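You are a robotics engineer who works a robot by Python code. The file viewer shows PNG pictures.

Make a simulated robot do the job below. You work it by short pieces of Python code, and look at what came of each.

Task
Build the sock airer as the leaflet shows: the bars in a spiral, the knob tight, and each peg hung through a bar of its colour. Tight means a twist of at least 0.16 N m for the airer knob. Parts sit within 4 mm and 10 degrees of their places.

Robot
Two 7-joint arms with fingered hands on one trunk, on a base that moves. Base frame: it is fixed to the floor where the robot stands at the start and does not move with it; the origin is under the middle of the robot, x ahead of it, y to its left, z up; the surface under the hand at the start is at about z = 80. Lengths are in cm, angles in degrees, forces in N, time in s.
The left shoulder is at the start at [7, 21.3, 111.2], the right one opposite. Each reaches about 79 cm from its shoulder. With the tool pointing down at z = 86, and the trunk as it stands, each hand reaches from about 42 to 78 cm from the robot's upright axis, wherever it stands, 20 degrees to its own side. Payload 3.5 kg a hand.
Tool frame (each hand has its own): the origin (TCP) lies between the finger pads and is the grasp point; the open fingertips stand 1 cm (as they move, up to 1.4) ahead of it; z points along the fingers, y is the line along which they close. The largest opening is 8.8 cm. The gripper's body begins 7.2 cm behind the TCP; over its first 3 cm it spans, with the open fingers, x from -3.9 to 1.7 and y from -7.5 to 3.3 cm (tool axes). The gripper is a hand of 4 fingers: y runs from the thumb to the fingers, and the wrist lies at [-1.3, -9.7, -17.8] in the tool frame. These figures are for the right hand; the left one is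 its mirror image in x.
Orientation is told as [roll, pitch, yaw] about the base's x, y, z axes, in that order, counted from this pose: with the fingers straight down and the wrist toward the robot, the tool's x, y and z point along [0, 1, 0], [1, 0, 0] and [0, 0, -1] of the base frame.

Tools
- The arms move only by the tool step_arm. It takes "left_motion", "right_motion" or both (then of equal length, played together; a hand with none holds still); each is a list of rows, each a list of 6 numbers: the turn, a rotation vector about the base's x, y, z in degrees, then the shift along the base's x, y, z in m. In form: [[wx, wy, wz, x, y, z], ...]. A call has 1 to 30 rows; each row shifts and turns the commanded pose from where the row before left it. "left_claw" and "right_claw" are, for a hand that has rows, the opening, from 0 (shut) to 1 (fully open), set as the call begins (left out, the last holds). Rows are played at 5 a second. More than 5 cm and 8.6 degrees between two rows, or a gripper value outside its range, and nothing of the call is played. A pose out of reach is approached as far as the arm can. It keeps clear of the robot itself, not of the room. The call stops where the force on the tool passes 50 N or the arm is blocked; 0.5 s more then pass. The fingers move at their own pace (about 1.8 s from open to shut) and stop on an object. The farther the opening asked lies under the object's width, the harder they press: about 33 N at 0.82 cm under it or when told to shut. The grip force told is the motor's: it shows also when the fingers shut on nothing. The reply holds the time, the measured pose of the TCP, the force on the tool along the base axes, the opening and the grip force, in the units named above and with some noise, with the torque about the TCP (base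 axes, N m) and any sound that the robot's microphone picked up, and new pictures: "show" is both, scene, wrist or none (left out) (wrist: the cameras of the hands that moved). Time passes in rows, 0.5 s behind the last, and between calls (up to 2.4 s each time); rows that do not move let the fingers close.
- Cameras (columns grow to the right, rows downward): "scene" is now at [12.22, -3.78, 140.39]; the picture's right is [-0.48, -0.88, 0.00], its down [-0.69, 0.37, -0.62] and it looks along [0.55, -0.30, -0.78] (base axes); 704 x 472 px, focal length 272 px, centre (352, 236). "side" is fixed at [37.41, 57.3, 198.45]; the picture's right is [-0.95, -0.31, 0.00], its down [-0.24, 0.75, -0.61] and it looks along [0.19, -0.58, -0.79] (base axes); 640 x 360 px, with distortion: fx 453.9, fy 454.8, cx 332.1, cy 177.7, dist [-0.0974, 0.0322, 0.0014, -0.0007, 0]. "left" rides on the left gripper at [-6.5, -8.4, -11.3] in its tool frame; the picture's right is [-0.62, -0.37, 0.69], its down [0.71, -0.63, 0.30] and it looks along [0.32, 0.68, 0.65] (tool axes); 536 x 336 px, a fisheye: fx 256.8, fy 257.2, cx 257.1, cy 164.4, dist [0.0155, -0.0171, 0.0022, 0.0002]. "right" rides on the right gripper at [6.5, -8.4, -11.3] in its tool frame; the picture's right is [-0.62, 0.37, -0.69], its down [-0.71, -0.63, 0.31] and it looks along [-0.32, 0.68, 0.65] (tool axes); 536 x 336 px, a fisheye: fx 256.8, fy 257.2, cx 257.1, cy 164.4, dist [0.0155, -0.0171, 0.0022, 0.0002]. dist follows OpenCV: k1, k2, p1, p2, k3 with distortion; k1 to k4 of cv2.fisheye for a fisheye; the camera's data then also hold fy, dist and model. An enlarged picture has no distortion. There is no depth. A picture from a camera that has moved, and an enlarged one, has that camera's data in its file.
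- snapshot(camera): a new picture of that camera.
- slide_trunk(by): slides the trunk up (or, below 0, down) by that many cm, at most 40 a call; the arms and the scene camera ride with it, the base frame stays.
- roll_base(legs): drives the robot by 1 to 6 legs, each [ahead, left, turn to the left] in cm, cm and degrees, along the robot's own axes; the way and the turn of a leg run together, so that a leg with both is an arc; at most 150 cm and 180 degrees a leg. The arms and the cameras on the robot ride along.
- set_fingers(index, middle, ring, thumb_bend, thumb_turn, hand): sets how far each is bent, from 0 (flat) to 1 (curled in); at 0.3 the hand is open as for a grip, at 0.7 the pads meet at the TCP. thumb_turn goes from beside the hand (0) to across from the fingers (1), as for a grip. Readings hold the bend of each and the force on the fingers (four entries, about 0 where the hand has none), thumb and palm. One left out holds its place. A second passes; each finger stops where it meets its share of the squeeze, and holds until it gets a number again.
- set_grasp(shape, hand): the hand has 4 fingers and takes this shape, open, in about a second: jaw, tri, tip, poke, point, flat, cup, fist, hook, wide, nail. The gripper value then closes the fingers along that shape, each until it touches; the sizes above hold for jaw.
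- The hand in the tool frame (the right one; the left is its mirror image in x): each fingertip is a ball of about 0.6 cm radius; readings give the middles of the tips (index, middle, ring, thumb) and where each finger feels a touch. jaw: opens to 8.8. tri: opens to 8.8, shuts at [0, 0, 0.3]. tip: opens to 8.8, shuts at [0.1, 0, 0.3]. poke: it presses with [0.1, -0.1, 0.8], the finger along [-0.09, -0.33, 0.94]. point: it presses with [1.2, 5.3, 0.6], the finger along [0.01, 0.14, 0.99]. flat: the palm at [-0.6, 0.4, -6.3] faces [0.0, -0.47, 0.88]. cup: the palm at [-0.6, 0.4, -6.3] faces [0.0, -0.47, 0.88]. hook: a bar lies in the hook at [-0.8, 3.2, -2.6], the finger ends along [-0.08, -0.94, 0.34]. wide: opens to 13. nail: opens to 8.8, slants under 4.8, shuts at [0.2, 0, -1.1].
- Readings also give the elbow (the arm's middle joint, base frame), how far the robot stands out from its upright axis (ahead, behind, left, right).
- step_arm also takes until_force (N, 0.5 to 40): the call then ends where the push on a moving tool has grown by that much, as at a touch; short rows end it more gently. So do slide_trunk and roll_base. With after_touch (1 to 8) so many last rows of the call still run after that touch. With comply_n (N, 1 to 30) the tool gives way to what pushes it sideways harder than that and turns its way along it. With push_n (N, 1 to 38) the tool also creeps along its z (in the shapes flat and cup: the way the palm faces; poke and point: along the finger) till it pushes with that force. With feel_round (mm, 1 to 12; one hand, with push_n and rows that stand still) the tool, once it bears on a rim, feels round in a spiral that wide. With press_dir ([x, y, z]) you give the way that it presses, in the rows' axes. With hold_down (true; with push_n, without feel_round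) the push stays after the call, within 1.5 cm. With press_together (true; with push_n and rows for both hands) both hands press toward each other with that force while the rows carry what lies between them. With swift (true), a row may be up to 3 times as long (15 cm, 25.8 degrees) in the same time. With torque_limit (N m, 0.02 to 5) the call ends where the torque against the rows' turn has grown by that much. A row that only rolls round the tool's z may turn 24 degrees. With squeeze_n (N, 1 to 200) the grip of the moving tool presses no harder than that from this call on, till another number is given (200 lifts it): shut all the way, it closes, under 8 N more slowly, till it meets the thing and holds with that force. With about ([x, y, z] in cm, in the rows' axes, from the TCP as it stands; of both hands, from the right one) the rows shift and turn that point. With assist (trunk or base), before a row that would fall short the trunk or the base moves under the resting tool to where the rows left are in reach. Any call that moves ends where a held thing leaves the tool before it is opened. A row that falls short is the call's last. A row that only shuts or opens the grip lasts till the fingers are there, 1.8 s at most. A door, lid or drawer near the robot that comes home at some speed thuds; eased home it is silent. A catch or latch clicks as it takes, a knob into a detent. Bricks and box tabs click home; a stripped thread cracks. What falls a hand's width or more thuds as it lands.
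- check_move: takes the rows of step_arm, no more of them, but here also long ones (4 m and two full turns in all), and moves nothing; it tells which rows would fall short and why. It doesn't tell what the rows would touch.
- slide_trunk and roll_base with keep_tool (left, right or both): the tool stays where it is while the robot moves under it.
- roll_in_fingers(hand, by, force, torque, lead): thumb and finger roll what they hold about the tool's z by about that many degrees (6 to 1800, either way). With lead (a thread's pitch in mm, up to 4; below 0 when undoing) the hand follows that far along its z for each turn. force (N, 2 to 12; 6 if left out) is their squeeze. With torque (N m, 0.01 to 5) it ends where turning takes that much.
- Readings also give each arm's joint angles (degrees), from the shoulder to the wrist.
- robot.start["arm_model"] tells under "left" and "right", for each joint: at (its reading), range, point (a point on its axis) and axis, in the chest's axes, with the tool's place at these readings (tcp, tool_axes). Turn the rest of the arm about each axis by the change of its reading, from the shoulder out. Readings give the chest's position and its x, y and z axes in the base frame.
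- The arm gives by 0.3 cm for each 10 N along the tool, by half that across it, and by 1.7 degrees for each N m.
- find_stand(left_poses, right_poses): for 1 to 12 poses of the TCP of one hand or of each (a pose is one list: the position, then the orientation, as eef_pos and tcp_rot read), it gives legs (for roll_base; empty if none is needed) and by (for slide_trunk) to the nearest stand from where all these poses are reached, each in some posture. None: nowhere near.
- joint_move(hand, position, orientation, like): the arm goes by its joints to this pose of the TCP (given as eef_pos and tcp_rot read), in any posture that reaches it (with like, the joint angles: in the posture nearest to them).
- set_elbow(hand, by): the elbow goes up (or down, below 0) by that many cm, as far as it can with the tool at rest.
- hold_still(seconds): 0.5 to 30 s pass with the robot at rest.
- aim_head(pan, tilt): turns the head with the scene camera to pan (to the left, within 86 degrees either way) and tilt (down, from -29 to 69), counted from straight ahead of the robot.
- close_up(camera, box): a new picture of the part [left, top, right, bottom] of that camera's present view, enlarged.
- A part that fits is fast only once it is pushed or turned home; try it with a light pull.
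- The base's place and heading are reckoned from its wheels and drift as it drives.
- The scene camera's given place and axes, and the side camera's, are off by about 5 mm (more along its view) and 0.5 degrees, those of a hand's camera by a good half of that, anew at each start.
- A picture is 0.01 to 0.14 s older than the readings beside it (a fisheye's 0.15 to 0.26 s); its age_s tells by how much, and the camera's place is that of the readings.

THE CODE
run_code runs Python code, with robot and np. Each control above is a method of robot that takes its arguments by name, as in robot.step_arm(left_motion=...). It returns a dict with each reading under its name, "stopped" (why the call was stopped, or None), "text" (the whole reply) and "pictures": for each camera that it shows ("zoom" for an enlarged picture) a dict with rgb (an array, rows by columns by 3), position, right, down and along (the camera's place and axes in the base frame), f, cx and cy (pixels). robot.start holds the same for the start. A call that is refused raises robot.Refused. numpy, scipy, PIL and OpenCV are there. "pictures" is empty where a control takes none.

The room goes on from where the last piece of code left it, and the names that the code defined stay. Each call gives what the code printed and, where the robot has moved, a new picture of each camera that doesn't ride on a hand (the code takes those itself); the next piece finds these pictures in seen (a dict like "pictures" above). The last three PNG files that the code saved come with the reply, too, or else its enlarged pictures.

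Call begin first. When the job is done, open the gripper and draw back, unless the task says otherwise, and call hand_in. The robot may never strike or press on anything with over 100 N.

Request:
begin()

```text
The code runs in /workdir/runs/start0.
clock: 0.0
left_eef_pos: [55.14, 13.79, 112.5]
left_tcp_rot: [0.0, 0.1, 0.0]
left_force: [-0.5, 0.1, 0.5]
left_ft_torque: [0.02, 0.01, -0.02]
left_finger_gap: 8.76
left_gripper_force: 0.0
left_shape: jaw
left_bend: [0.3, 0.3, 0.3, 0.3, 0.97]
left_finger forces: [0.0, 0.0, 0.1, 0.0, 0.1, 0.0]
left_fingertips: [[-0.49, 4.94, 0.21], [0.92, 4.94, 0.35], [2.34, 5.06, 0.01], [-0.01, -4.95, 0.15]]
left_joint angles: [161.4, 7.7, 25.1, 96.1, 28.5, -28.6, -5.8]
left_elbow: [19.31, 23.71, 138.17]
right_eef_pos: [47.68, -33.93, 100.94]
right_tcp_rot: [0.0, 0.0, 0.0]
right_force: [0.5, -0.2, -0.2]
right_ft_torque: [0.0, -0.01, 0.01]
right_finger_gap: 8.77
right_gripper_force: 0.0
right_shape: jaw
right_bend: [0.3, 0.3, 0.3, 0.3, 0.97]
right_finger forces: [0.1, 0.1, 0.0, 0.0, 0.1, 0.0]
right_fingertips: [[0.47, 4.89, 0.13], [-0.95, 5.07, 0.32], [-2.35, 4.93, -0.01], [0.02, -4.96, 0.05]]
right_joint angles: [161.5, 3.4, -31.4, 119.6, -23.8, -7.7, -18.1]
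right_elbow: [18.69, -24.8, 138.18]
trunk travel left (down, up): [-67.5, 16.5]
robot x, y, heading: [-0.3, 0.26, -0.1]
stands out: [61.6, 26.5, 30.2, 39.7]
chest position: [0.34, -0.03, 111.24]
chest axes: [[1.0, 0.0, -0.0027], [0.0, 1.0, 0.0005], [0.0027, -0.0005, 1.0]]
head pan, tilt: [-28.5, 51.5]
at 0 s; pictures: scene, side
```

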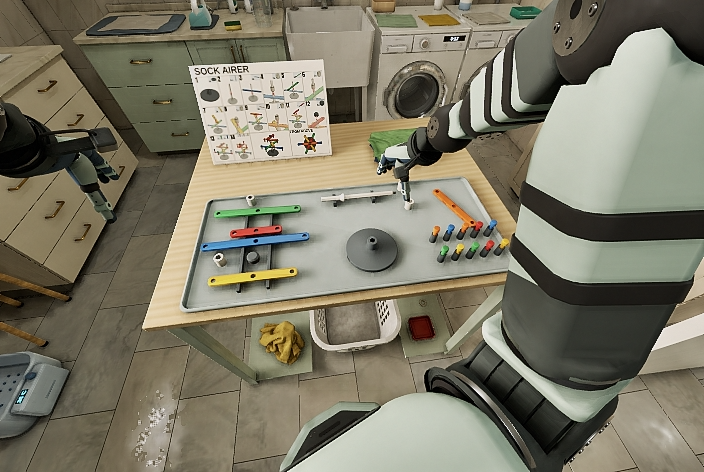

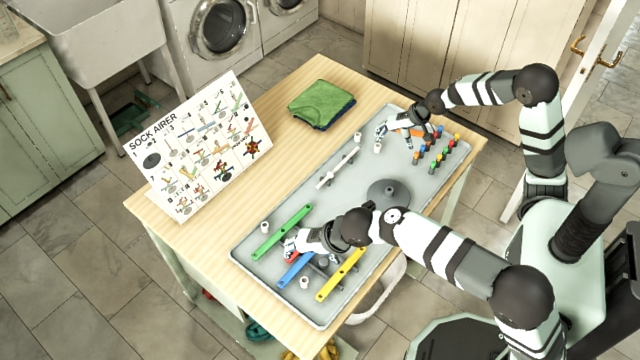

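```python
from PIL import Image
def save(p,name,scale=1):
    im=Image.fromarray(p['rgb'].astype(np.uint8))
    if scale!=1: im=im.resize((int(im.width*scale),int(im.height*scale)),Image.LANCZOS)
    im.save(name)
r=robot.close_up(camera='scene',box=[185,55,340,170])
print(r['text']); print({k:v for k,v in r['pictures']['zoom'].items() if k!='rgb'}, r['pictures']['zoom']['rgb'].shape)
save(r['pictures']['zoom'],'a.png',1.5)
print(robot.start.keys())
print(robot.start['arm_model'])
```

```text
4.10 times; it has an f, cx and cy of its own
{'position': array([ 12.22,  -3.78, 140.39]), 'right': array([-4.766e-01, -8.791e-01,  8.000e-04]), 'down': array([-0.6898,  0.3733, -0.6204]), 'along': array([ 0.5451, -0.2962, -0.7843]), 'f': 1117.5, 'cx': 719.3, 'cy': 742.9, 'age_s': 0.018} (472, 704, 3)
dict_keys(['stopped', 'text', 'clock', 'left_eef_pos', 'left_tcp_rot', 'left_force', 'left_ft_torque', 'left_finger_gap', 'left_gripper_force', 'left_shape', 'left_bend', 'left_finger forces', 'left_fingertips', 'left_joint angles', 'left_elbow', 'right_eef_pos', 'right_tcp_rot', 'right_force', 'right_ft_torque', 'right_finger_gap', 'right_gripper_force', 'right_shape', 'right_bend', 'right_finger forces', 'right_fingertips', 'right_joint angles', 'right_elbow', 'trunk travel left (down, up)', 'robot x, y, heading', 'stands out', 'chest position', 'chest axes', 'head pan, tilt', 'pictures', 'arm_model'])
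{'left': {'at': [161.41, 7.67, 25.09, 96.11, 28.47, -28.64, -5.75], 'range': [[-66.0, 170.0], [-23.0, 147.0], [-147.0, 147.0], [2.0, 144.0], [-84.0, 84.0], [-115.0, 115.0], [-172.0, 172.0]], 'point': [[6.7, 14.6, 0.03], [6.7, 21.35, 0.02], [9.48, 22.53, 8.35], [18.49, 24.08, 27.09], [38.24, 14.76, 22.38], [44.83, 15.1, 19.42], [48.16, 15.1, 15.04]], 'axis': [[0.0, -1.0, 0.0005], [-0.9487, 0.0002, 0.3163], [-0.3134, -0.1339, -0.9401], [0.3641, 0.8974, -0.2492], [0.405, 0.0884, 0.91], [0.0797, -0.9949, 0.0612], [-0.6053, 0.0004, 0.796]], 'slides': [False, False, False, False, False, False, False], 'tcp': [54.59, 13.84, 1.68], 'tool_axes': [[0.0001, 1.0, -0.0005], [1.0, -0.0001, 0.0043], [0.0043, -0.0005, -1.0]]}, 'right': {'at': [161.53, 3.43, -31.36, 119.59, -23.82, -7.72, -18.14], 'range': [[-66.0, 170.0], [-23.0, 147.0], [-147.0, 147.0], [2.0, 144.0], [-84.0, 84.0], [-115.0, 115.0], [-172.0, 172.0]], 'point': [[6.7, -14.48, 0.04], [6.7, -21.23, 0.05], [9.48, -21.76, 8.44], [18.27, -24.49, 27.15], [32.2, -34.74, 13.0], [37.28, -35.04, 7.86], [40.61, -35.05, 3.48]], 'axis': [[0.0, -1.0, 0.0005], [0.9494, -0.0002, -0.3142], [0.3136, -0.0594, 0.9477], [0.5101, 0.8523, -0.1154], [-0.6683, 0.3082, -0.6771], [-0.2479, -0.9504, -0.188], [0.6052, -0.0004, -0.796]], 'slides': [False, False, False, False, False, False, False], 'tcp': [47.04, -33.79, -9.88], 'tool_axes': [[0.0, 1.0, -0.0004], [1.0, 0.0, 0.0043], [0.0043, -0.0004, -1.0]]}}
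at 0 s; pictures: a.png
```

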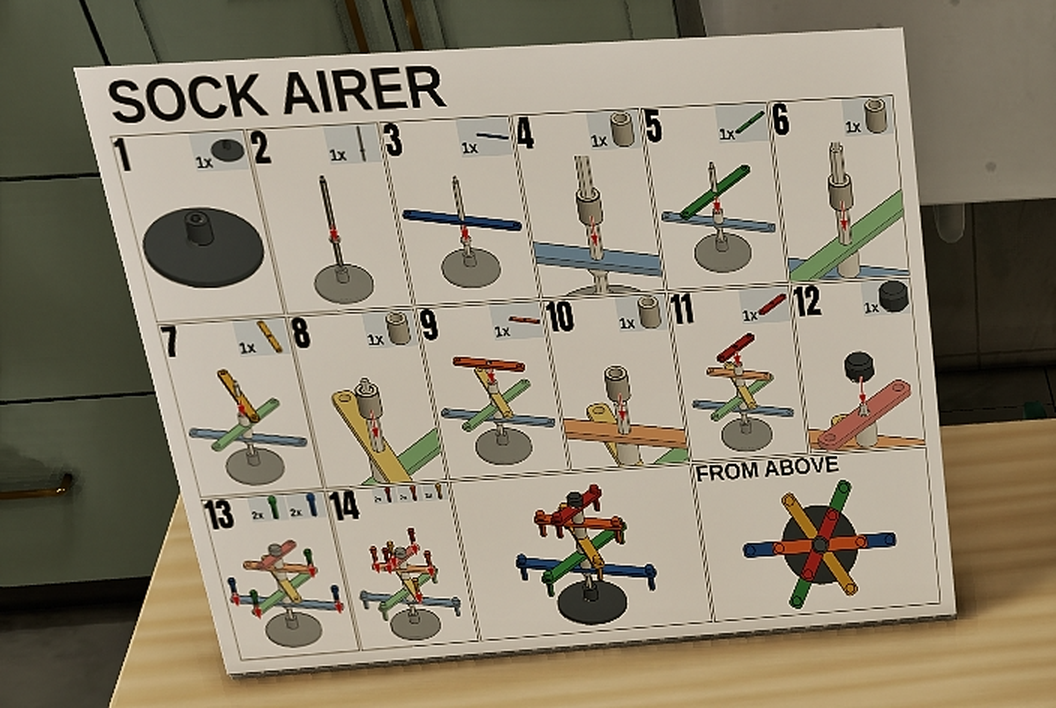

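```python
def zoom(cam,box,name=None,scale=1.5):
    r=robot.close_up(camera=cam,box=box)
    p=r['pictures']['zoom']
    if name: save(p,name,scale)
    return p
zoom('scene',[195,70,275,125],'a.png',1.8)
zoom('scene',[255,65,335,120],'b.png',1.8)
zoom('scene',[255,115,335,168],'c.png',1.8)
```

```text
at 0 s; pictures: a.png, b.png, c.png
```

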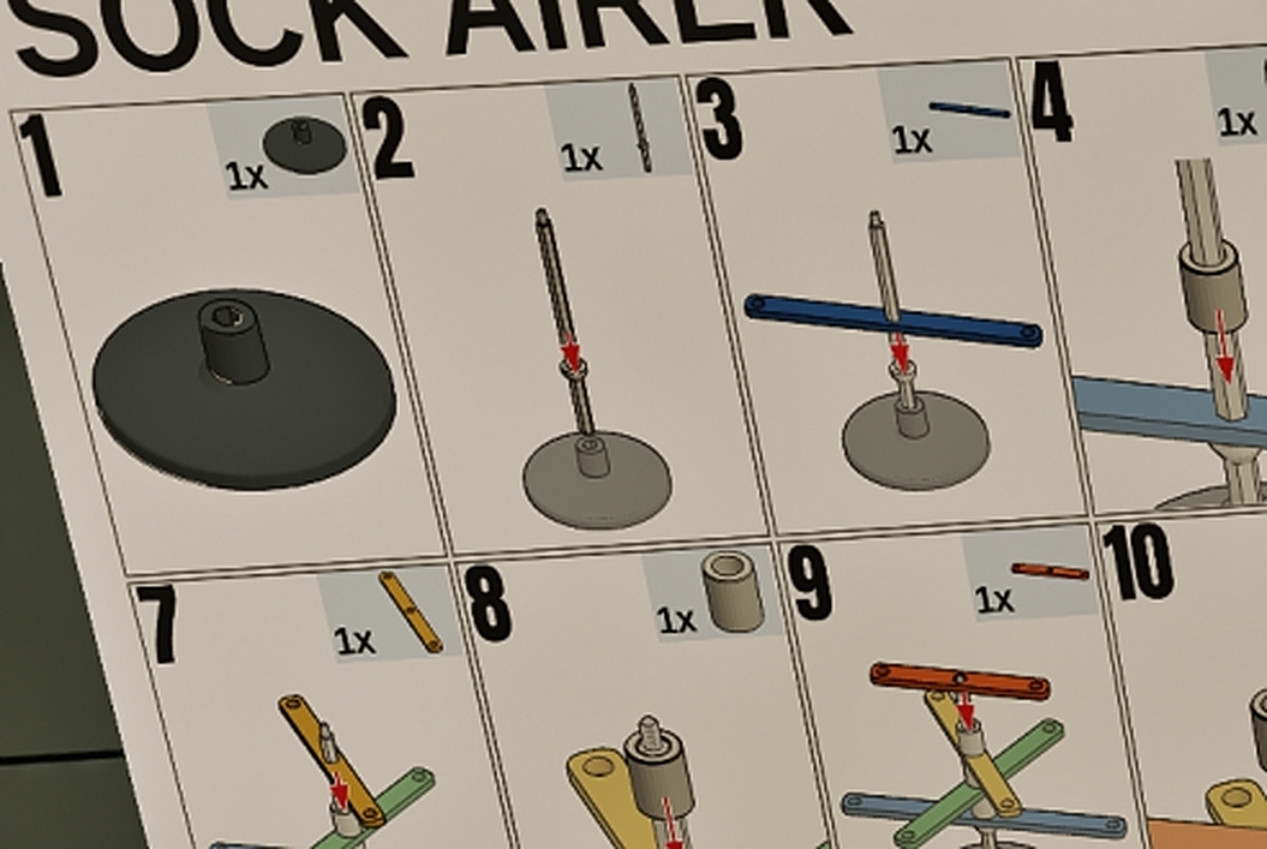

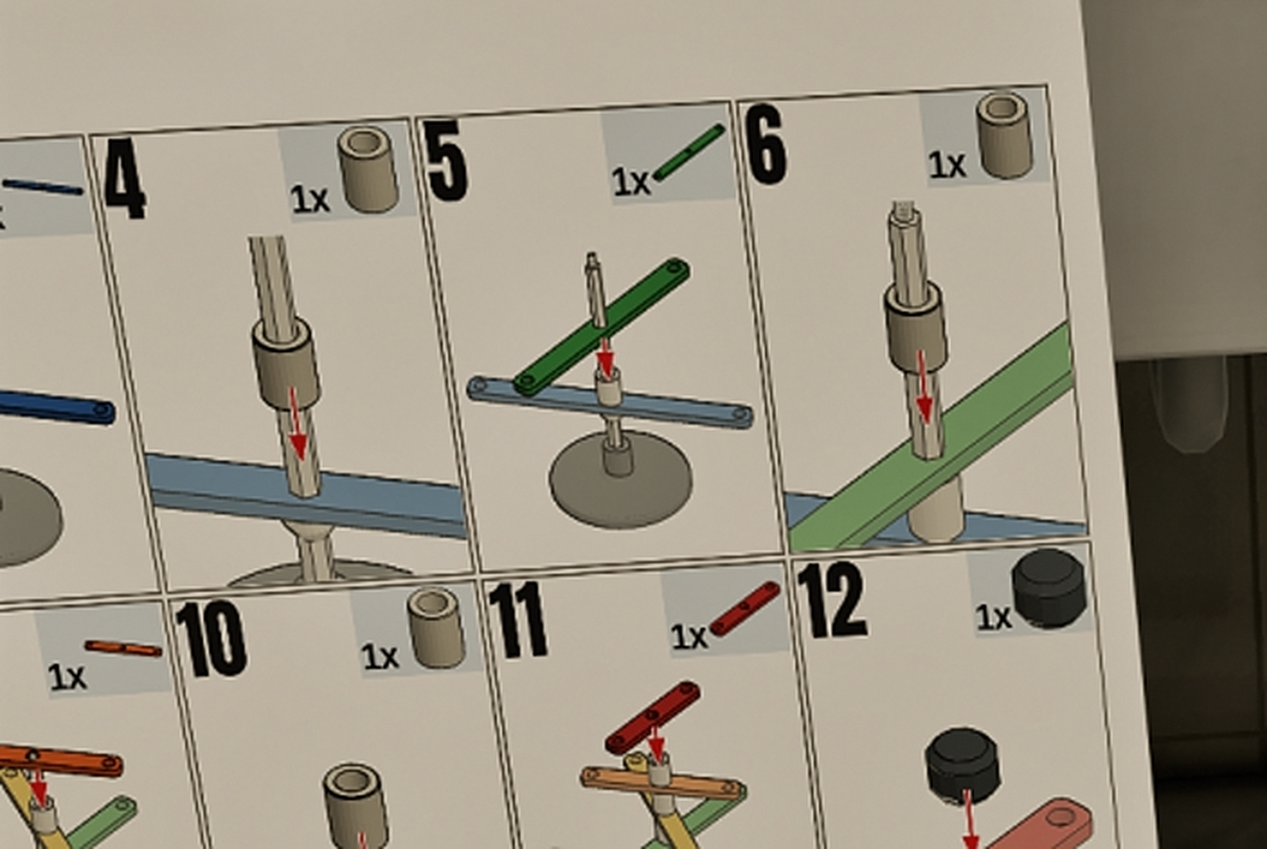

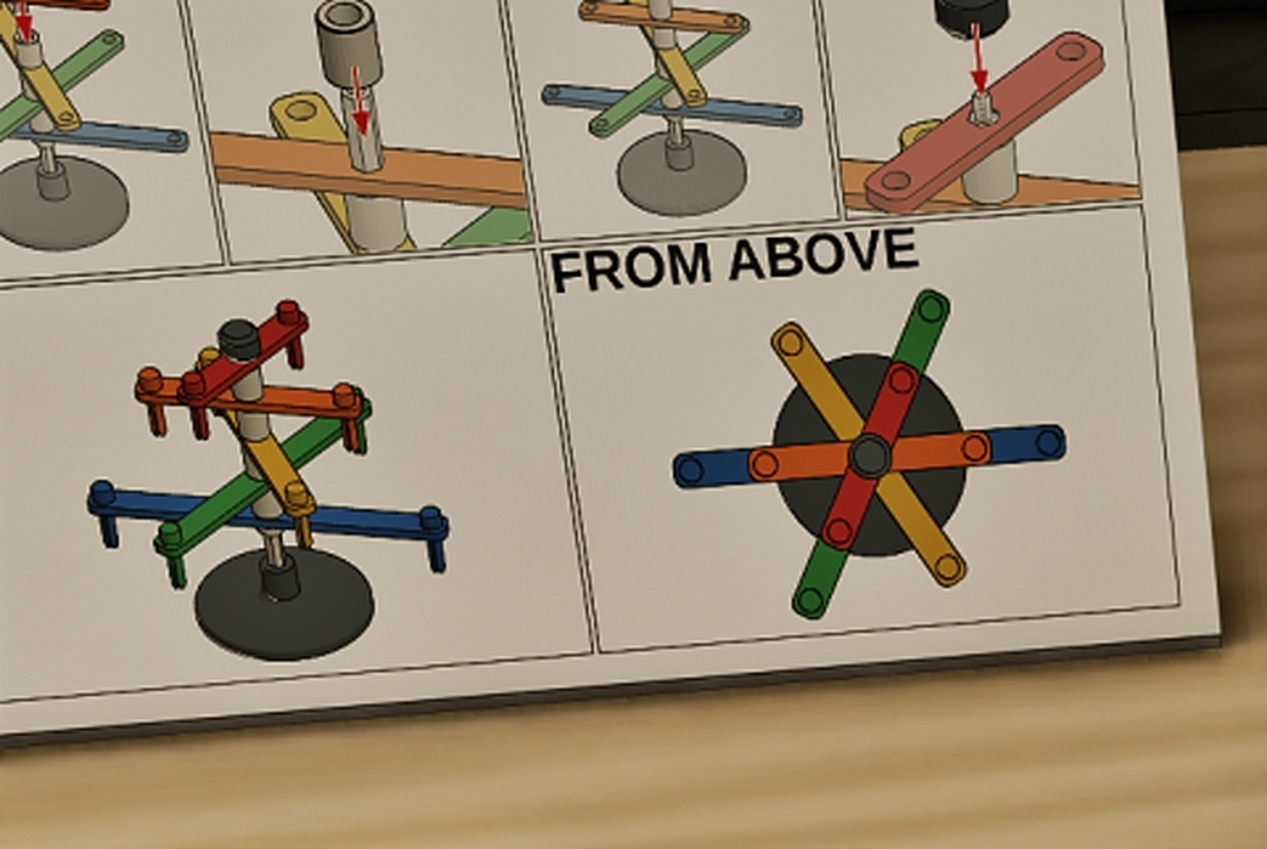

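```python
zoom('scene',[190,180,330,300],'a.png',1.8)
zoom('scene',[310,175,430,280],'b.png',1.8)
zoom('scene',[400,175,520,275],'c.png',1.8)
```

```text
at 0 s; pictures: a.png, b.png, c.png
```

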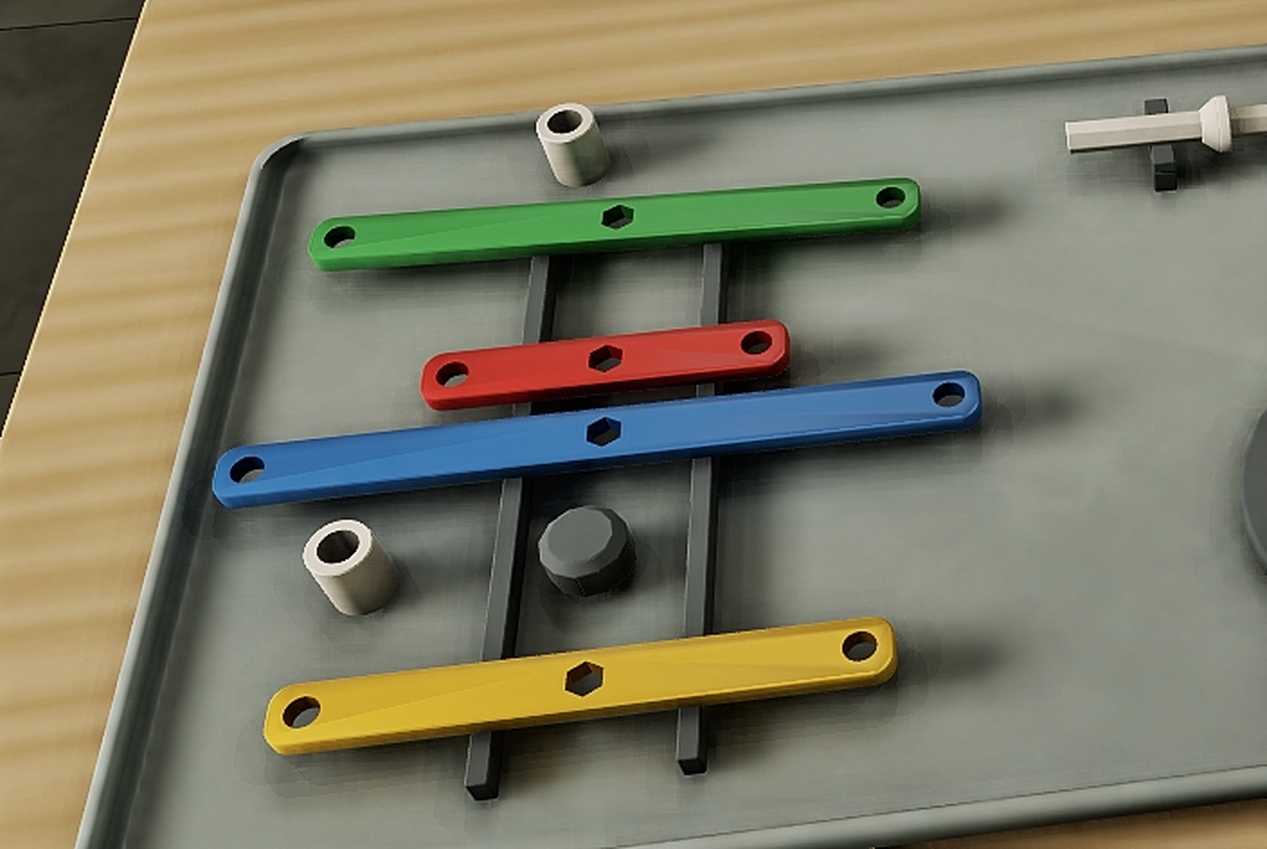

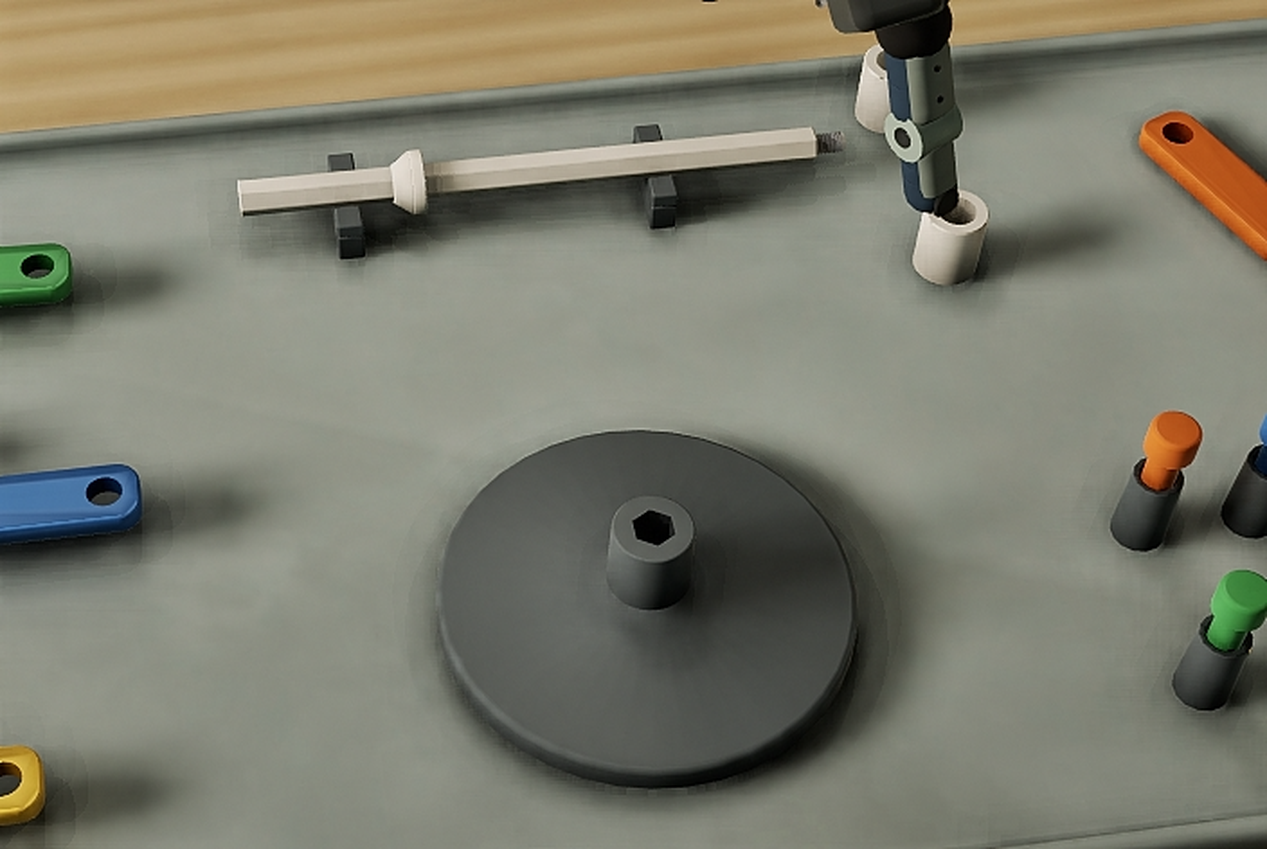

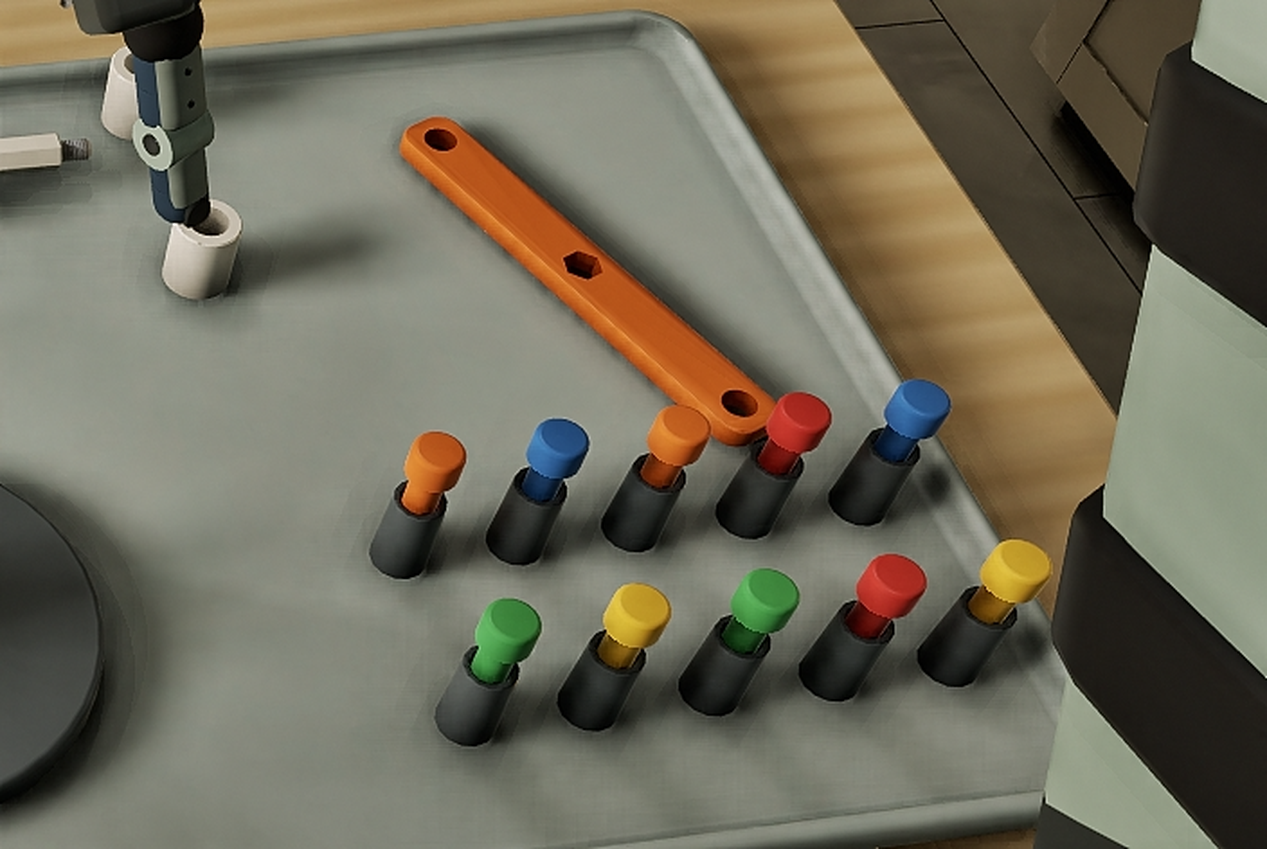

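```python
zoom('scene',[200,120,270,168],'a.png',1.8)
r=robot.snapshot(camera='left'); save(r['pictures']['left'],'b.png',2); print({k:v for k,v in r['pictures']['left'].items() if k!='rgb'})
r=robot.snapshot(camera='right'); save(r['pictures']['right'],'c.png',2); print({k:v for k,v in r['pictures']['right'].items() if k!='rgb'})
print({k:v for k,v in robot.start['pictures']['side'].items() if k!='rgb'})
print({k:v for k,v in robot.start['pictures']['scene'].items() if k!='rgb'})
import time
```

```text
{'position': array([ 46.9 ,   7.13, 123.91]), 'right': array([-0.3685, -0.6193, -0.6932]), 'down': array([-0.6303,  0.7146, -0.3033]), 'along': array([ 0.6833,  0.3252, -0.6537]), 'f': 256.8, 'cx': 257.1, 'cy': 164.4, 'fy': 257.2, 'dist': array([ 0.0155, -0.0171,  0.0022,  0.0002]), 'model': 'fisheye', 'age_s': 0.198}
{'position': array([ 39.07, -27.55, 112.16]), 'right': array([ 0.3693, -0.6211,  0.6913]), 'down': array([-0.6297, -0.7142, -0.3054]), 'along': array([ 0.6834, -0.3226, -0.6549]), 'f': 256.8, 'cx': 257.1, 'cy': 164.4, 'fy': 257.2, 'dist': array([ 0.0155, -0.0171,  0.0022,  0.0002]), 'model': 'fisheye', 'age_s': 0.222}
{'position': array([ 37.41,  57.3 , 198.45]), 'right': array([-0.9517, -0.307 ,  0.    ]), 'down': array([-0.2423,  0.7509, -0.6143]), 'along': array([ 0.1886, -0.5846, -0.7891]), 'f': 453.9, 'cx': 332.1, 'cy': 177.7, 'fy': 454.8, 'dist': array([-0.0974,  0.0322,  0.0014, -0.0007,  0.    ]), 'model': 'radial', 'age_s': 0.103}
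{'position': array([ 12.22,  -3.78, 140.39]), 'right': array([-4.766e-01, -8.791e-01,  8.000e-04]), 'down': array([-0.6898,  0.3733, -0.6204]), 'along': array([ 0.5451, -0.2962, -0.7843]), 'f': 272.3, 'cx': 352.0, 'cy': 236.0, 'age_s': 0.018}
at 0 s; pictures: a.png, b.png, c.png
```

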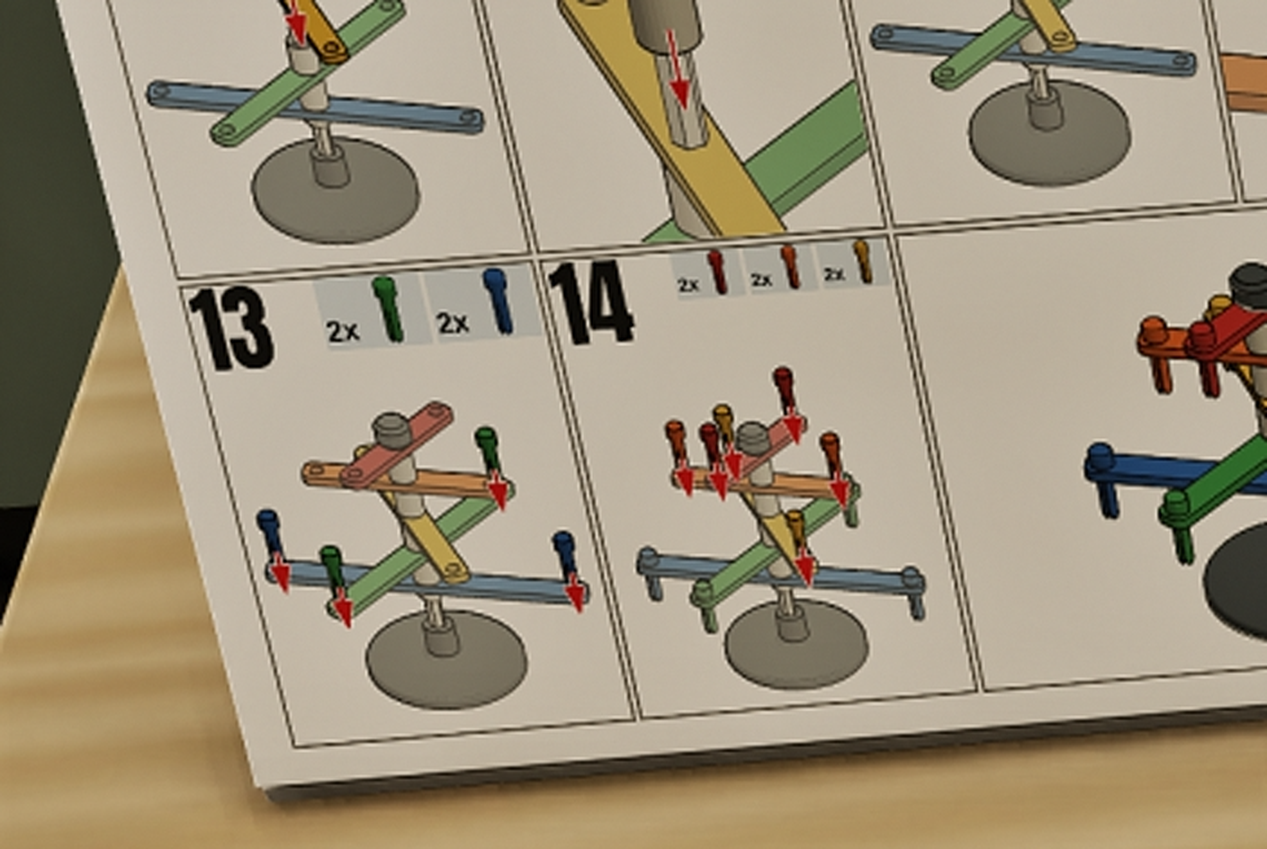

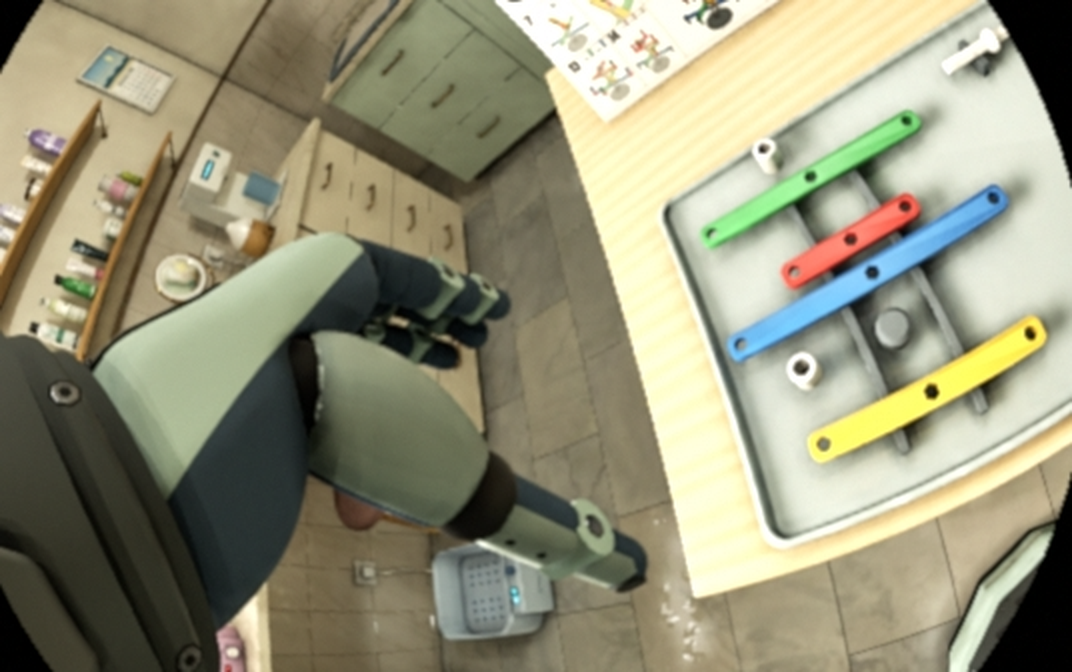

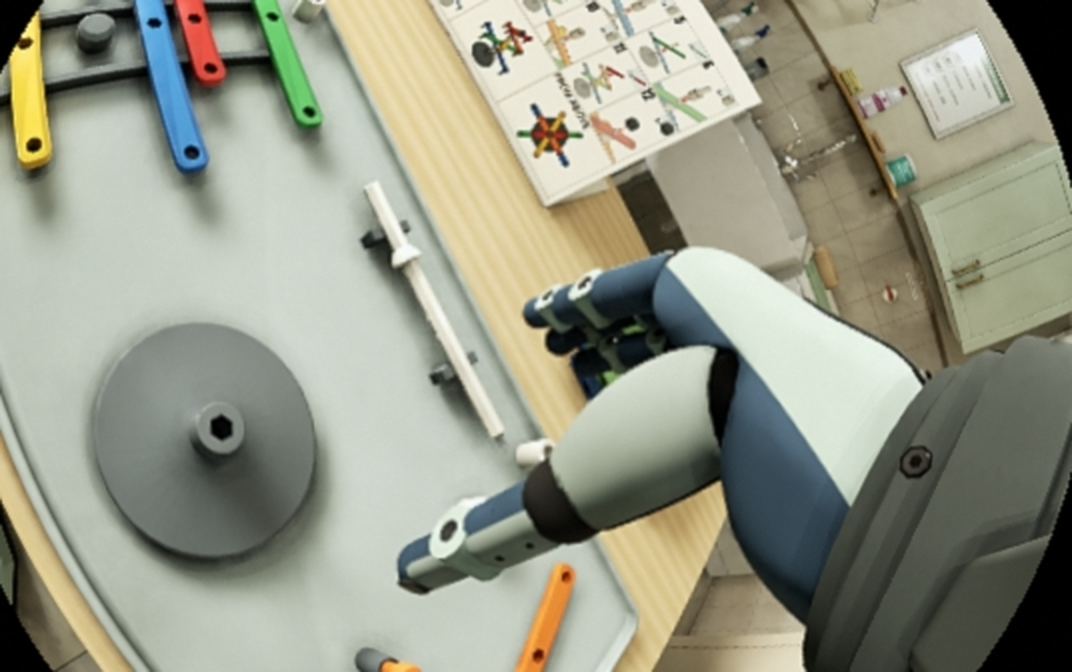

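```python
import cv2, pickle
from scipy.spatial.transform import Rotation as Rot
from scipy.optimize import least_squares
np.set_printoptions(precision=2,suppress=True,linewidth=160)
def ray(p,u,v):
    fx=p['f']; fy=p.get('fy',fx)
    m=p.get('model')
    if m=='fisheye':
        K=np.array([[fx,0,p['cx']],[0,fy,p['cy']],[0,0,1.]])
        xd=(u-p['cx'])/fx; yd=(v-p['cy'])/fy; td=np.hypot(xd,yd); k=p['dist']; t=td
        for _ in range(30): t=td/(1+k[0]*t**2+k[1]*t**4+k[2]*t**6+k[3]*t**8)
        d=np.array([np.sin(t)*xd/max(td,1e-9),np.sin(t)*yd/max(td,1e-9),np.cos(t)])
    elif m=='radial':
        K=np.array([[fx,0,p['cx']],[0,fy,p['cy']],[0,0,1.]])
        q=cv2.undistortPoints(np.array([[[u,v]]],float),K,np.array(p['dist']))[0,0]; d=np.array([q[0],q[1],1])
    else: d=np.array([(u-p['cx'])/fx,(v-p['cy'])/fy,1])
    w=d[0]*np.array(p['right'])+d[1]*np.array(p['down'])+d[2]*np.array(p['along'])
    return np.array(p['position'],float),w/np.linalg.norm(w)
def proj(p,X):
    X=np.asarray(X,float); q=X-p['position']
    x=q@np.array(p['right']); y=q@np.array(p['down']); z=q@np.array(p['along'])
    fx=p['f']; fy=p.get('fy',fx); m=p.get('model')
    if m=='fisheye':
        r=np.hypot(x,y); t=np.arctan2(r,z); k=p['dist']; td=t*(1+k[0]*t**2+k[1]*t**4+k[2]*t**6+k[3]*t**8)
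        a=td*x/r; b=td*y/r
    elif m=='radial':
        a=x/z;b=y/z;k=p['dist'];r2=a*a+b*b;s=1+k[0]*r2+k[1]*r2**2
        a,b=a*s+2*k[2]*a*b+k[3]*(r2+2*a*a), b*s+k[2]*(r2+2*b*b)+2*k[3]*a*b
    else: a=x/z;b=y/z
    return np.stack([p['cx']+fx*a,p['cy']+fy*b],-1)
def onz(p,u,v,z):
    o,d=ray(p,u,v); return o+d*(z-o[2])/d[2]
def tri(rays):
    A=np.zeros((3,3));b=np.zeros(3)
    for o,d in rays:
        M=np.eye(3)-np.outer(d,d);A+=M;b+=M@o
    X=np.linalg.solve(A,b)
    return X,[float(np.linalg.norm(np.cross(X-o,d))) for o,d in rays]
def snap(cam): return robot.snapshot(camera=cam)['pictures'][cam]
def zoomat(cam,X,half=25,name=None,scale=1.5,p=None):
    p=p or snap(cam); u,v=proj(p,X); H,W=p['rgb'].shape[:2]
    hw=half*W/H
    box=[max(0,u-hw),max(0,v-half),min(W,u+hw),min(H,v+half)]
    return zoom(cam,[int(round(b)) for b in box],name,scale)
P={}
P['s1']=zoom('scene',[190,180,330,300]); P['s2']=zoom('scene',[310,175,430,280]); P['s3']=zoom('scene',[400,175,520,275])
P['l1']=zoom('left',[340,40,536,250],'a.png',2)
P['r1']=zoom('right',[30,130,190,300],'b.png',2)
P['r2']=zoom('right',[160,80,300,250],'c.png',2)
for k in ['l1','r1','r2']: print({a:b for a,b in P[k].items() if a!='rgb'},P[k]['rgb'].shape)
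```

```text
{'position': array([ 46.9 ,   7.13, 123.91]), 'right': array([-0.37, -0.62, -0.69]), 'down': array([-0.63,  0.71, -0.3 ]), 'along': array([ 0.68,  0.33, -0.65]), 'f': 125.0, 'cx': 267.8, 'cy': 267.8, 'age_s': 0.198} (536, 536, 3)
{'position': array([ 39.07, -27.55, 112.16]), 'right': array([ 0.37, -0.62,  0.69]), 'down': array([-0.63, -0.71, -0.31]), 'along': array([ 0.68, -0.32, -0.65]), 'f': 462.2, 'cx': 660.0, 'cy': 113.8, 'age_s': 0.222} (536, 536, 3)
{'position': array([ 39.07, -27.55, 112.16]), 'right': array([ 0.37, -0.62,  0.69]), 'down': array([-0.63, -0.71, -0.31]), 'along': array([ 0.68, -0.32, -0.65]), 'f': 744.2, 'cx': 356.1, 'cy': 265.9, 'age_s': 0.222} (536, 536, 3)
at 0 s; pictures: a.png, b.png, c.png
```

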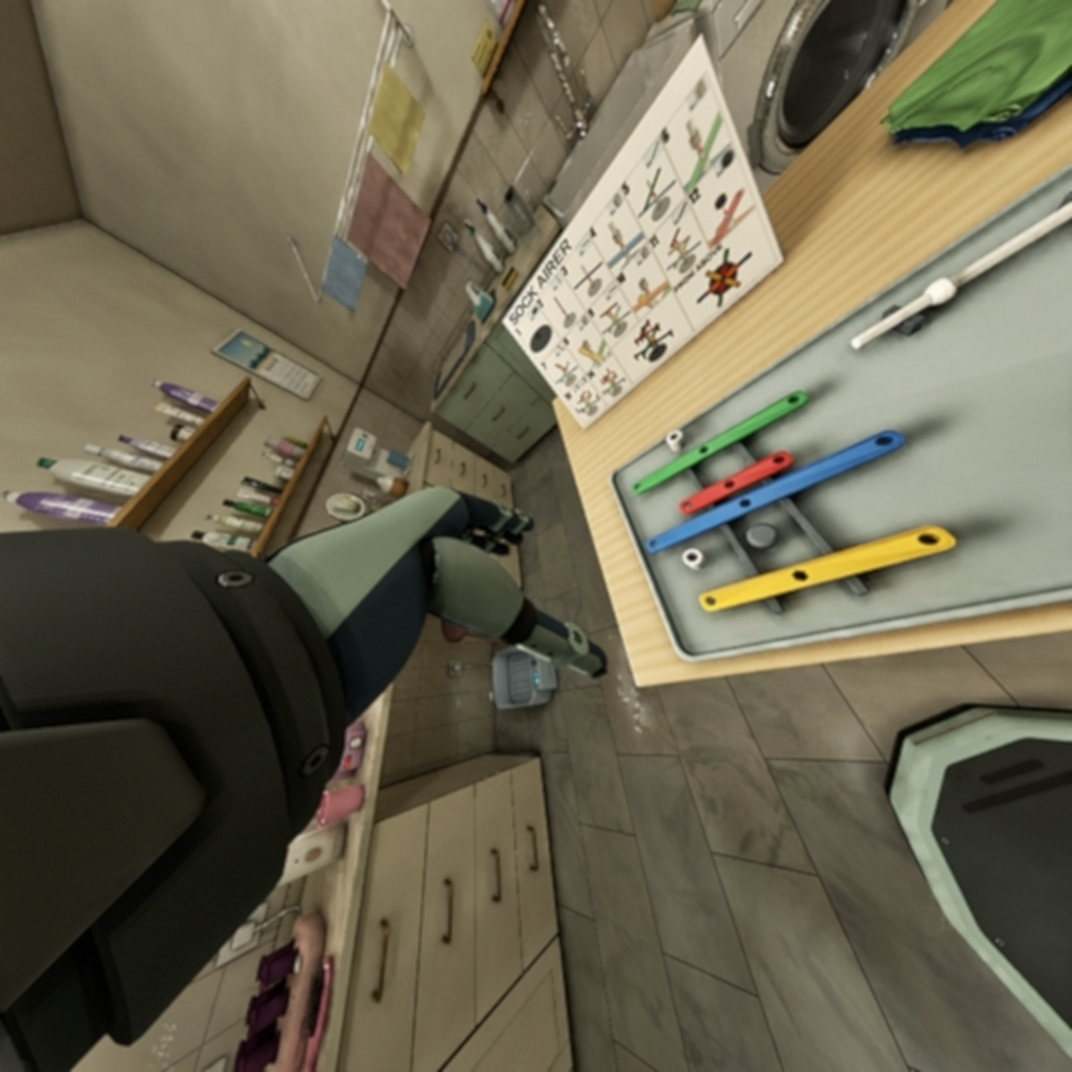

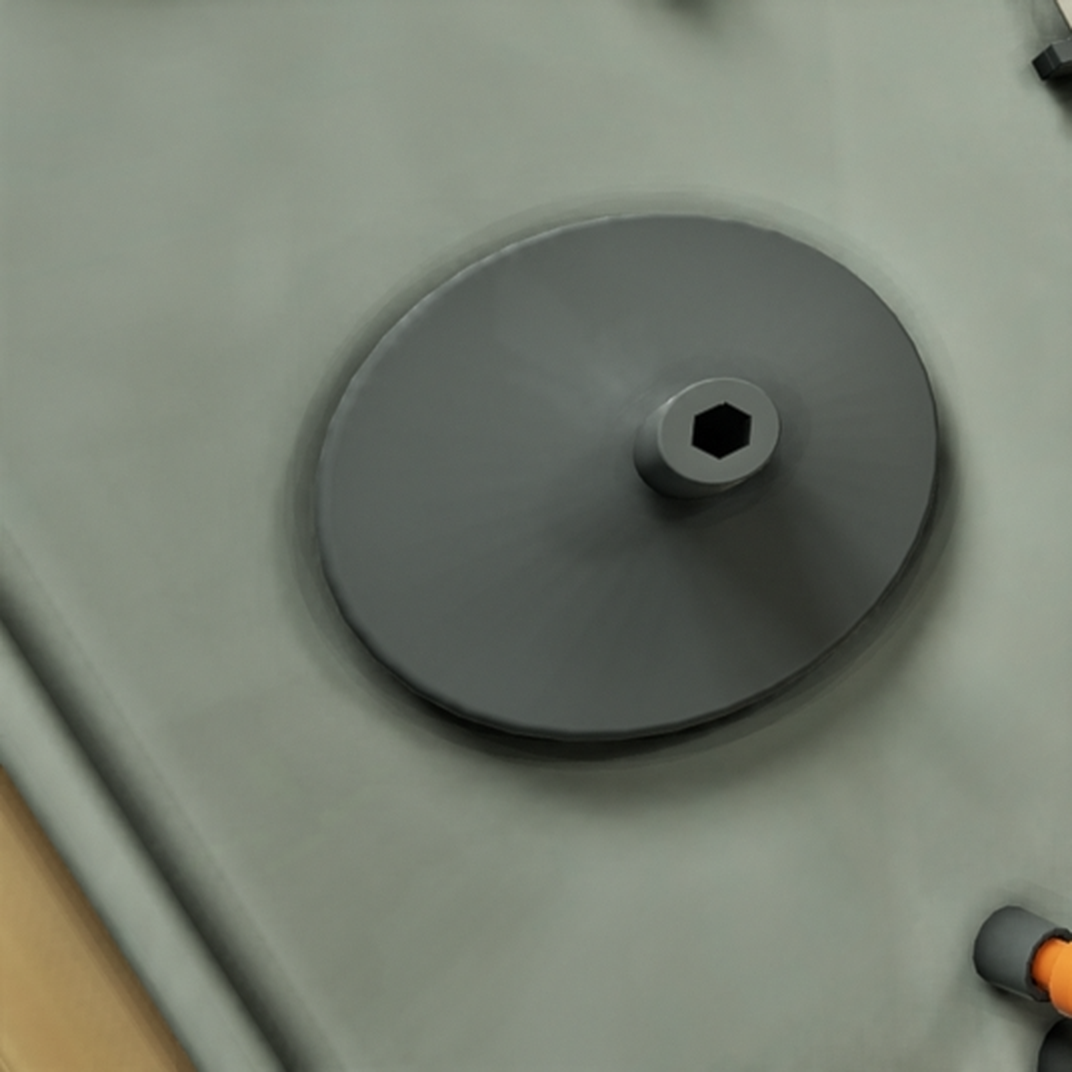

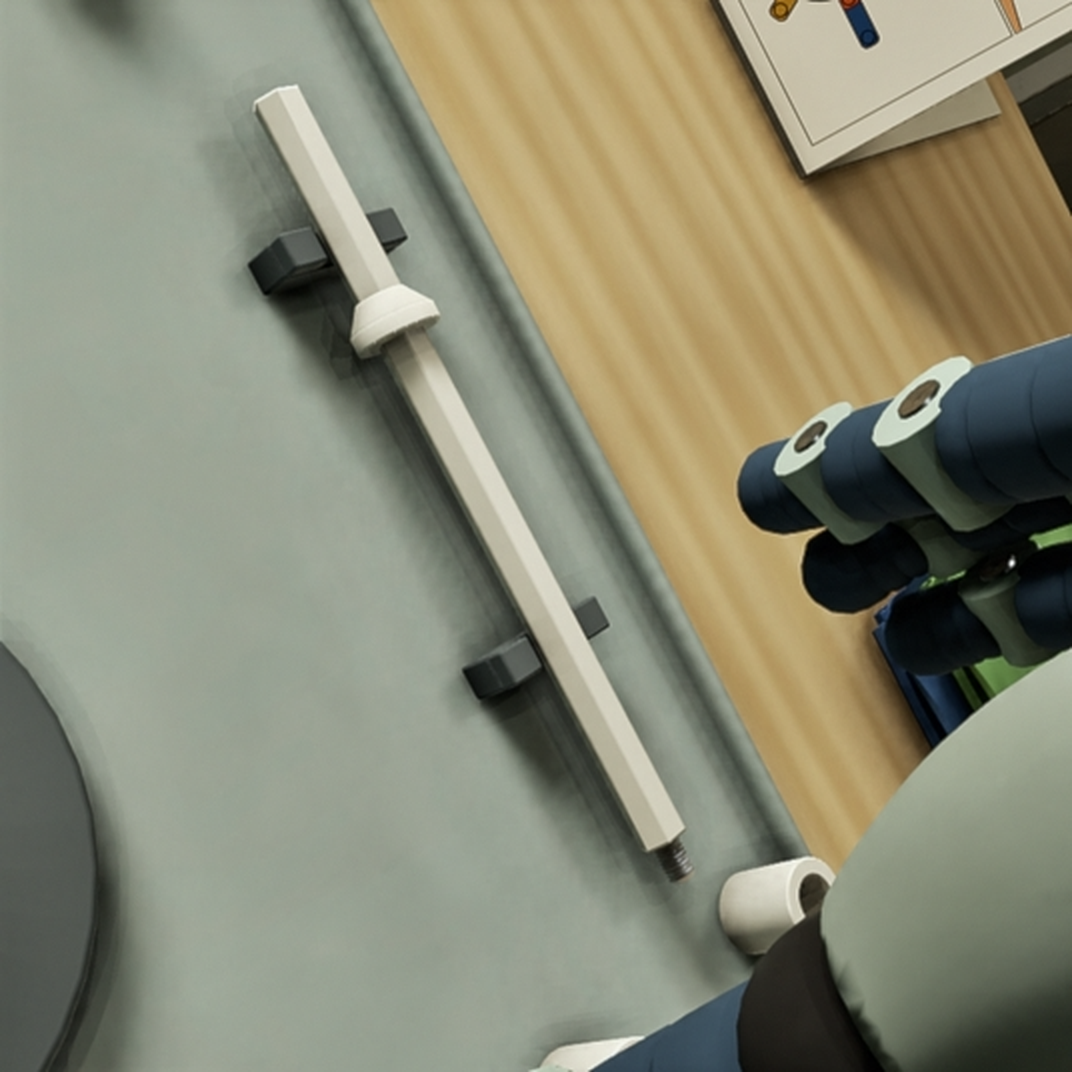

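```python
def R(k,u,v,s): return ray(P[k],(u+.5)/s-.5,(v+.5)/s-.5)
print('socket',tri([R('s2',653,527,1.8),R('r1',722,430,2)]))
print('pole bottom',tri([R('s2',240,197,1.8),R('r2',276,100,2)]))
print('pole hex top',tri([R('s2',815,143,1.8),R('r2',663,835,2)]))
print('pole tip',tri([R('s2',843,141,1.8),R('r2',682,876,2)]))
print('collar',tri([R('s2',424,182,1.8),R('r2',398,332,2)]))
P['lf']=snap('left')
hs={'g':[(339,237),(618,216),(890,197)],'r':[(452,374),(605,358),(756,342)],'b':[(247,469),(603,431),(948,394)],'y':[(301,712),(584,679),(860,646)]}
hl={'g':[(710,236),(810,176),(908,121)],'r':[(794,272),(850,239),(905,206)],'b':[(739,346),(871,272),(993,198)],'y':[(823,444),(932,391),(1031,333)]}
for k in hs:
    Xs=[]
    for a,b in zip(hs[k],hl[k]):
        X,e=tri([R('s1',*a,1.8),R('lf',*b,2)]);Xs.append(X); print(k,X,np.round(e,2))
    d=Xs[2]-Xs[0]; print(' len',np.linalg.norm(d),'ang',np.degrees(np.arctan2(d[1],d[0])))
# hexagon
for k,pts,s in [('r1',[(725,402),(752,416),(750,444),(719,459),(692,445),(694,417)],2)]:
    c=tri([R('s2',653,527,1.8),R('r1',722,430,2)])[0]
    for u,v in pts:
        X=onz(P[k],(u+.5)/s-.5,(v+.5)/s-.5,c[2]); d=X-onz(P[k],722/2-.25,430.5/2-.25,c[2]); print(X,np.linalg.norm(d),np.degrees(np.arctan2(d[1],d[0])))
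```

```text
socket (array([ 46.59, -28.96,  85.06]), [0.5405865812882159, 0.5405865812882185])
pole bottom (array([ 70.66, -24.78,  80.65]), [0.38148108602830527, 0.3814810860283075])
pole hex top (array([ 60.68, -44.71,  83.16]), [0.48509332878208206, 0.4850933287821092])
pole tip (array([ 58.58, -44.31,  85.28]), [0.5324454928253846, 0.5324454928253851])
collar (array([ 68.26, -31.52,  80.49]), [0.321530476425786, 0.3215304764257822])
g [77.18  4.29 83.48] [0.04 0.04]
g [72.64 -6.   83.93] [0.18 0.18]
g [ 68.03 -15.94  84.3 ] [0.16 0.16]
 len 22.213987928731857 ang -114.3183270372868
r [67.72  1.9  83.7 ] [0.15 0.15]
r [65.7  -3.43 83.77] [0.17 0.17]
r [63.59 -8.73 83.94] [0.17 0.17]
 len 11.401513930283173 ang -111.24607317251922
b [67.    9.69 83.38] [0.04 0.04]
b [62.41 -2.37 83.63] [0.17 0.17]
b [ 57.75 -14.22  83.92] [0.17 0.17]
 len 25.63889795534731 ang -111.15938633661129
y [55.69  9.87 83.43] [0.1 0.1]
y [52.32  1.16 83.66] [0.15 0.15]
y [49.05 -7.44 83.79] [0.15 0.15]
 len 18.54016821020666 ang -110.98864266536805
[ 46.73 -28.88  85.06] 0.7139772165012633 39.10445914550153
[ 46.86 -29.59  85.06] 0.733744760491366 -20.329506935220866
[ 46.32 -30.04  85.06] 0.7281378210798245 -78.24935162097637
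[ 45.63 -29.77  85.06] 0.6998800489303163 -140.89554085449888
[ 45.51 -29.09  85.06] 0.7003550856913399 159.67049306477935
[ 46.03 -28.64  85.06] 0.7079000920426841 101.7506483790238
at 0 s; pictures: none, as the robot has not moved
```

```python
p0=robot.start['pictures']['scene']
for nm,(u,v) in {'FL':(143,328),'Fmid':(330,302),'FR':(505,282),'BL':(205,140),'BR':(462,117)}.items(): print(nm,onz(p0,u,v,80))
for nm,(u,v) in {'basket':(350,352),'leg':(255,383),'shelfL':(310,372),'shelfR':(408,358),'basefront':(365,402)}.items(): print(nm,onz(p0,u,v,0),onz(p0,u,v,20))
r=robot.aim_head(pan=-21,tilt=69); save(r['pictures']['scene'],'a.png',1.6)
print(r['text'])
```

```text
FL [53.38 26.86 80.  ]
Fmid [ 39.12 -12.48  80.  ]
FR [ 23.15 -53.19  80.  ]
BL [123.78   1.21  80.  ]
BR [ 89.23 -99.69  80.  ]
basket [ 46.33 -21.28   0.  ] [ 41.47 -18.79  20.  ]
leg [55.17 23.62  0.  ] [49.05 19.72 20.  ]
shelfL [47.38 -0.47  0.  ] [42.37 -0.94 20.  ]
shelfR [ 30.47 -44.72   0.  ] [ 27.87 -38.89  20.  ]
basefront [ 24.52 -17.14   0.  ] [ 22.77 -15.23  20.  ]
clock: 1.2
left_eef_pos: [55.13, 13.8, 112.5]
left_tcp_rot: [0.1, 0.1, 0.0]
left_force: [0.6, -0.2, 0.3]
left_ft_torque: [0.01, 0.0, -0.01]
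left_finger_gap: 8.76
left_gripper_force: 0.0
left_shape: jaw
left_bend: [0.3, 0.3, 0.3, 0.3, 0.97]
left_finger forces: [0.0, 0.0, 0.0, 0.0, 0.1, 0.0]
left_fingertips: [[-0.49, 4.94, 0.21], [0.92, 4.94, 0.35], [2.34, 5.06, 0.01], [-0.01, -4.95, 0.15]]
left_joint angles: [161.4, 7.7, 25.1, 96.1, 28.5, -28.7, -5.8]
left_elbow: [19.31, 23.71, 138.17]
right_eef_pos: [47.7, -33.94, 100.96]
right_tcp_rot: [0.1, 0.0, 0.0]
right_force: [0.0, 0.9, -0.3]
right_ft_torque: [0.03, 0.01, 0.01]
right_finger_gap: 8.77
right_gripper_force: 0.0
right_shape: jaw
right_bend: [0.3, 0.3, 0.3, 0.3, 0.97]
right_finger forces: [0.0, 0.0, 0.1, 0.1, 0.1, 0.0]
right_fingertips: [[0.47, 4.89, 0.13], [-0.95, 5.07, 0.32], [-2.35, 4.93, -0.01], [0.02, -4.96, 0.05]]
right_joint angles: [161.5, 3.5, -31.3, 119.5, -23.8, -7.9, -18.1]
right_elbow: [18.51, -24.52, 138.35]
trunk travel left (down, up): [-67.5, 16.5]
robot x, y, heading: [-0.3, 0.26, -0.1]
stands out: [61.6, 26.5, 30.2, 39.8]
chest position: [0.34, -0.03, 111.24]
chest axes: [[1.0, 0.0, -0.0027], [0.0, 1.0, 0.0005], [0.0027, -0.0005, 1.0]]
head pan, tilt: [-20.9, 68.7]
at 1 s; pictures: scene, side, a.png
```

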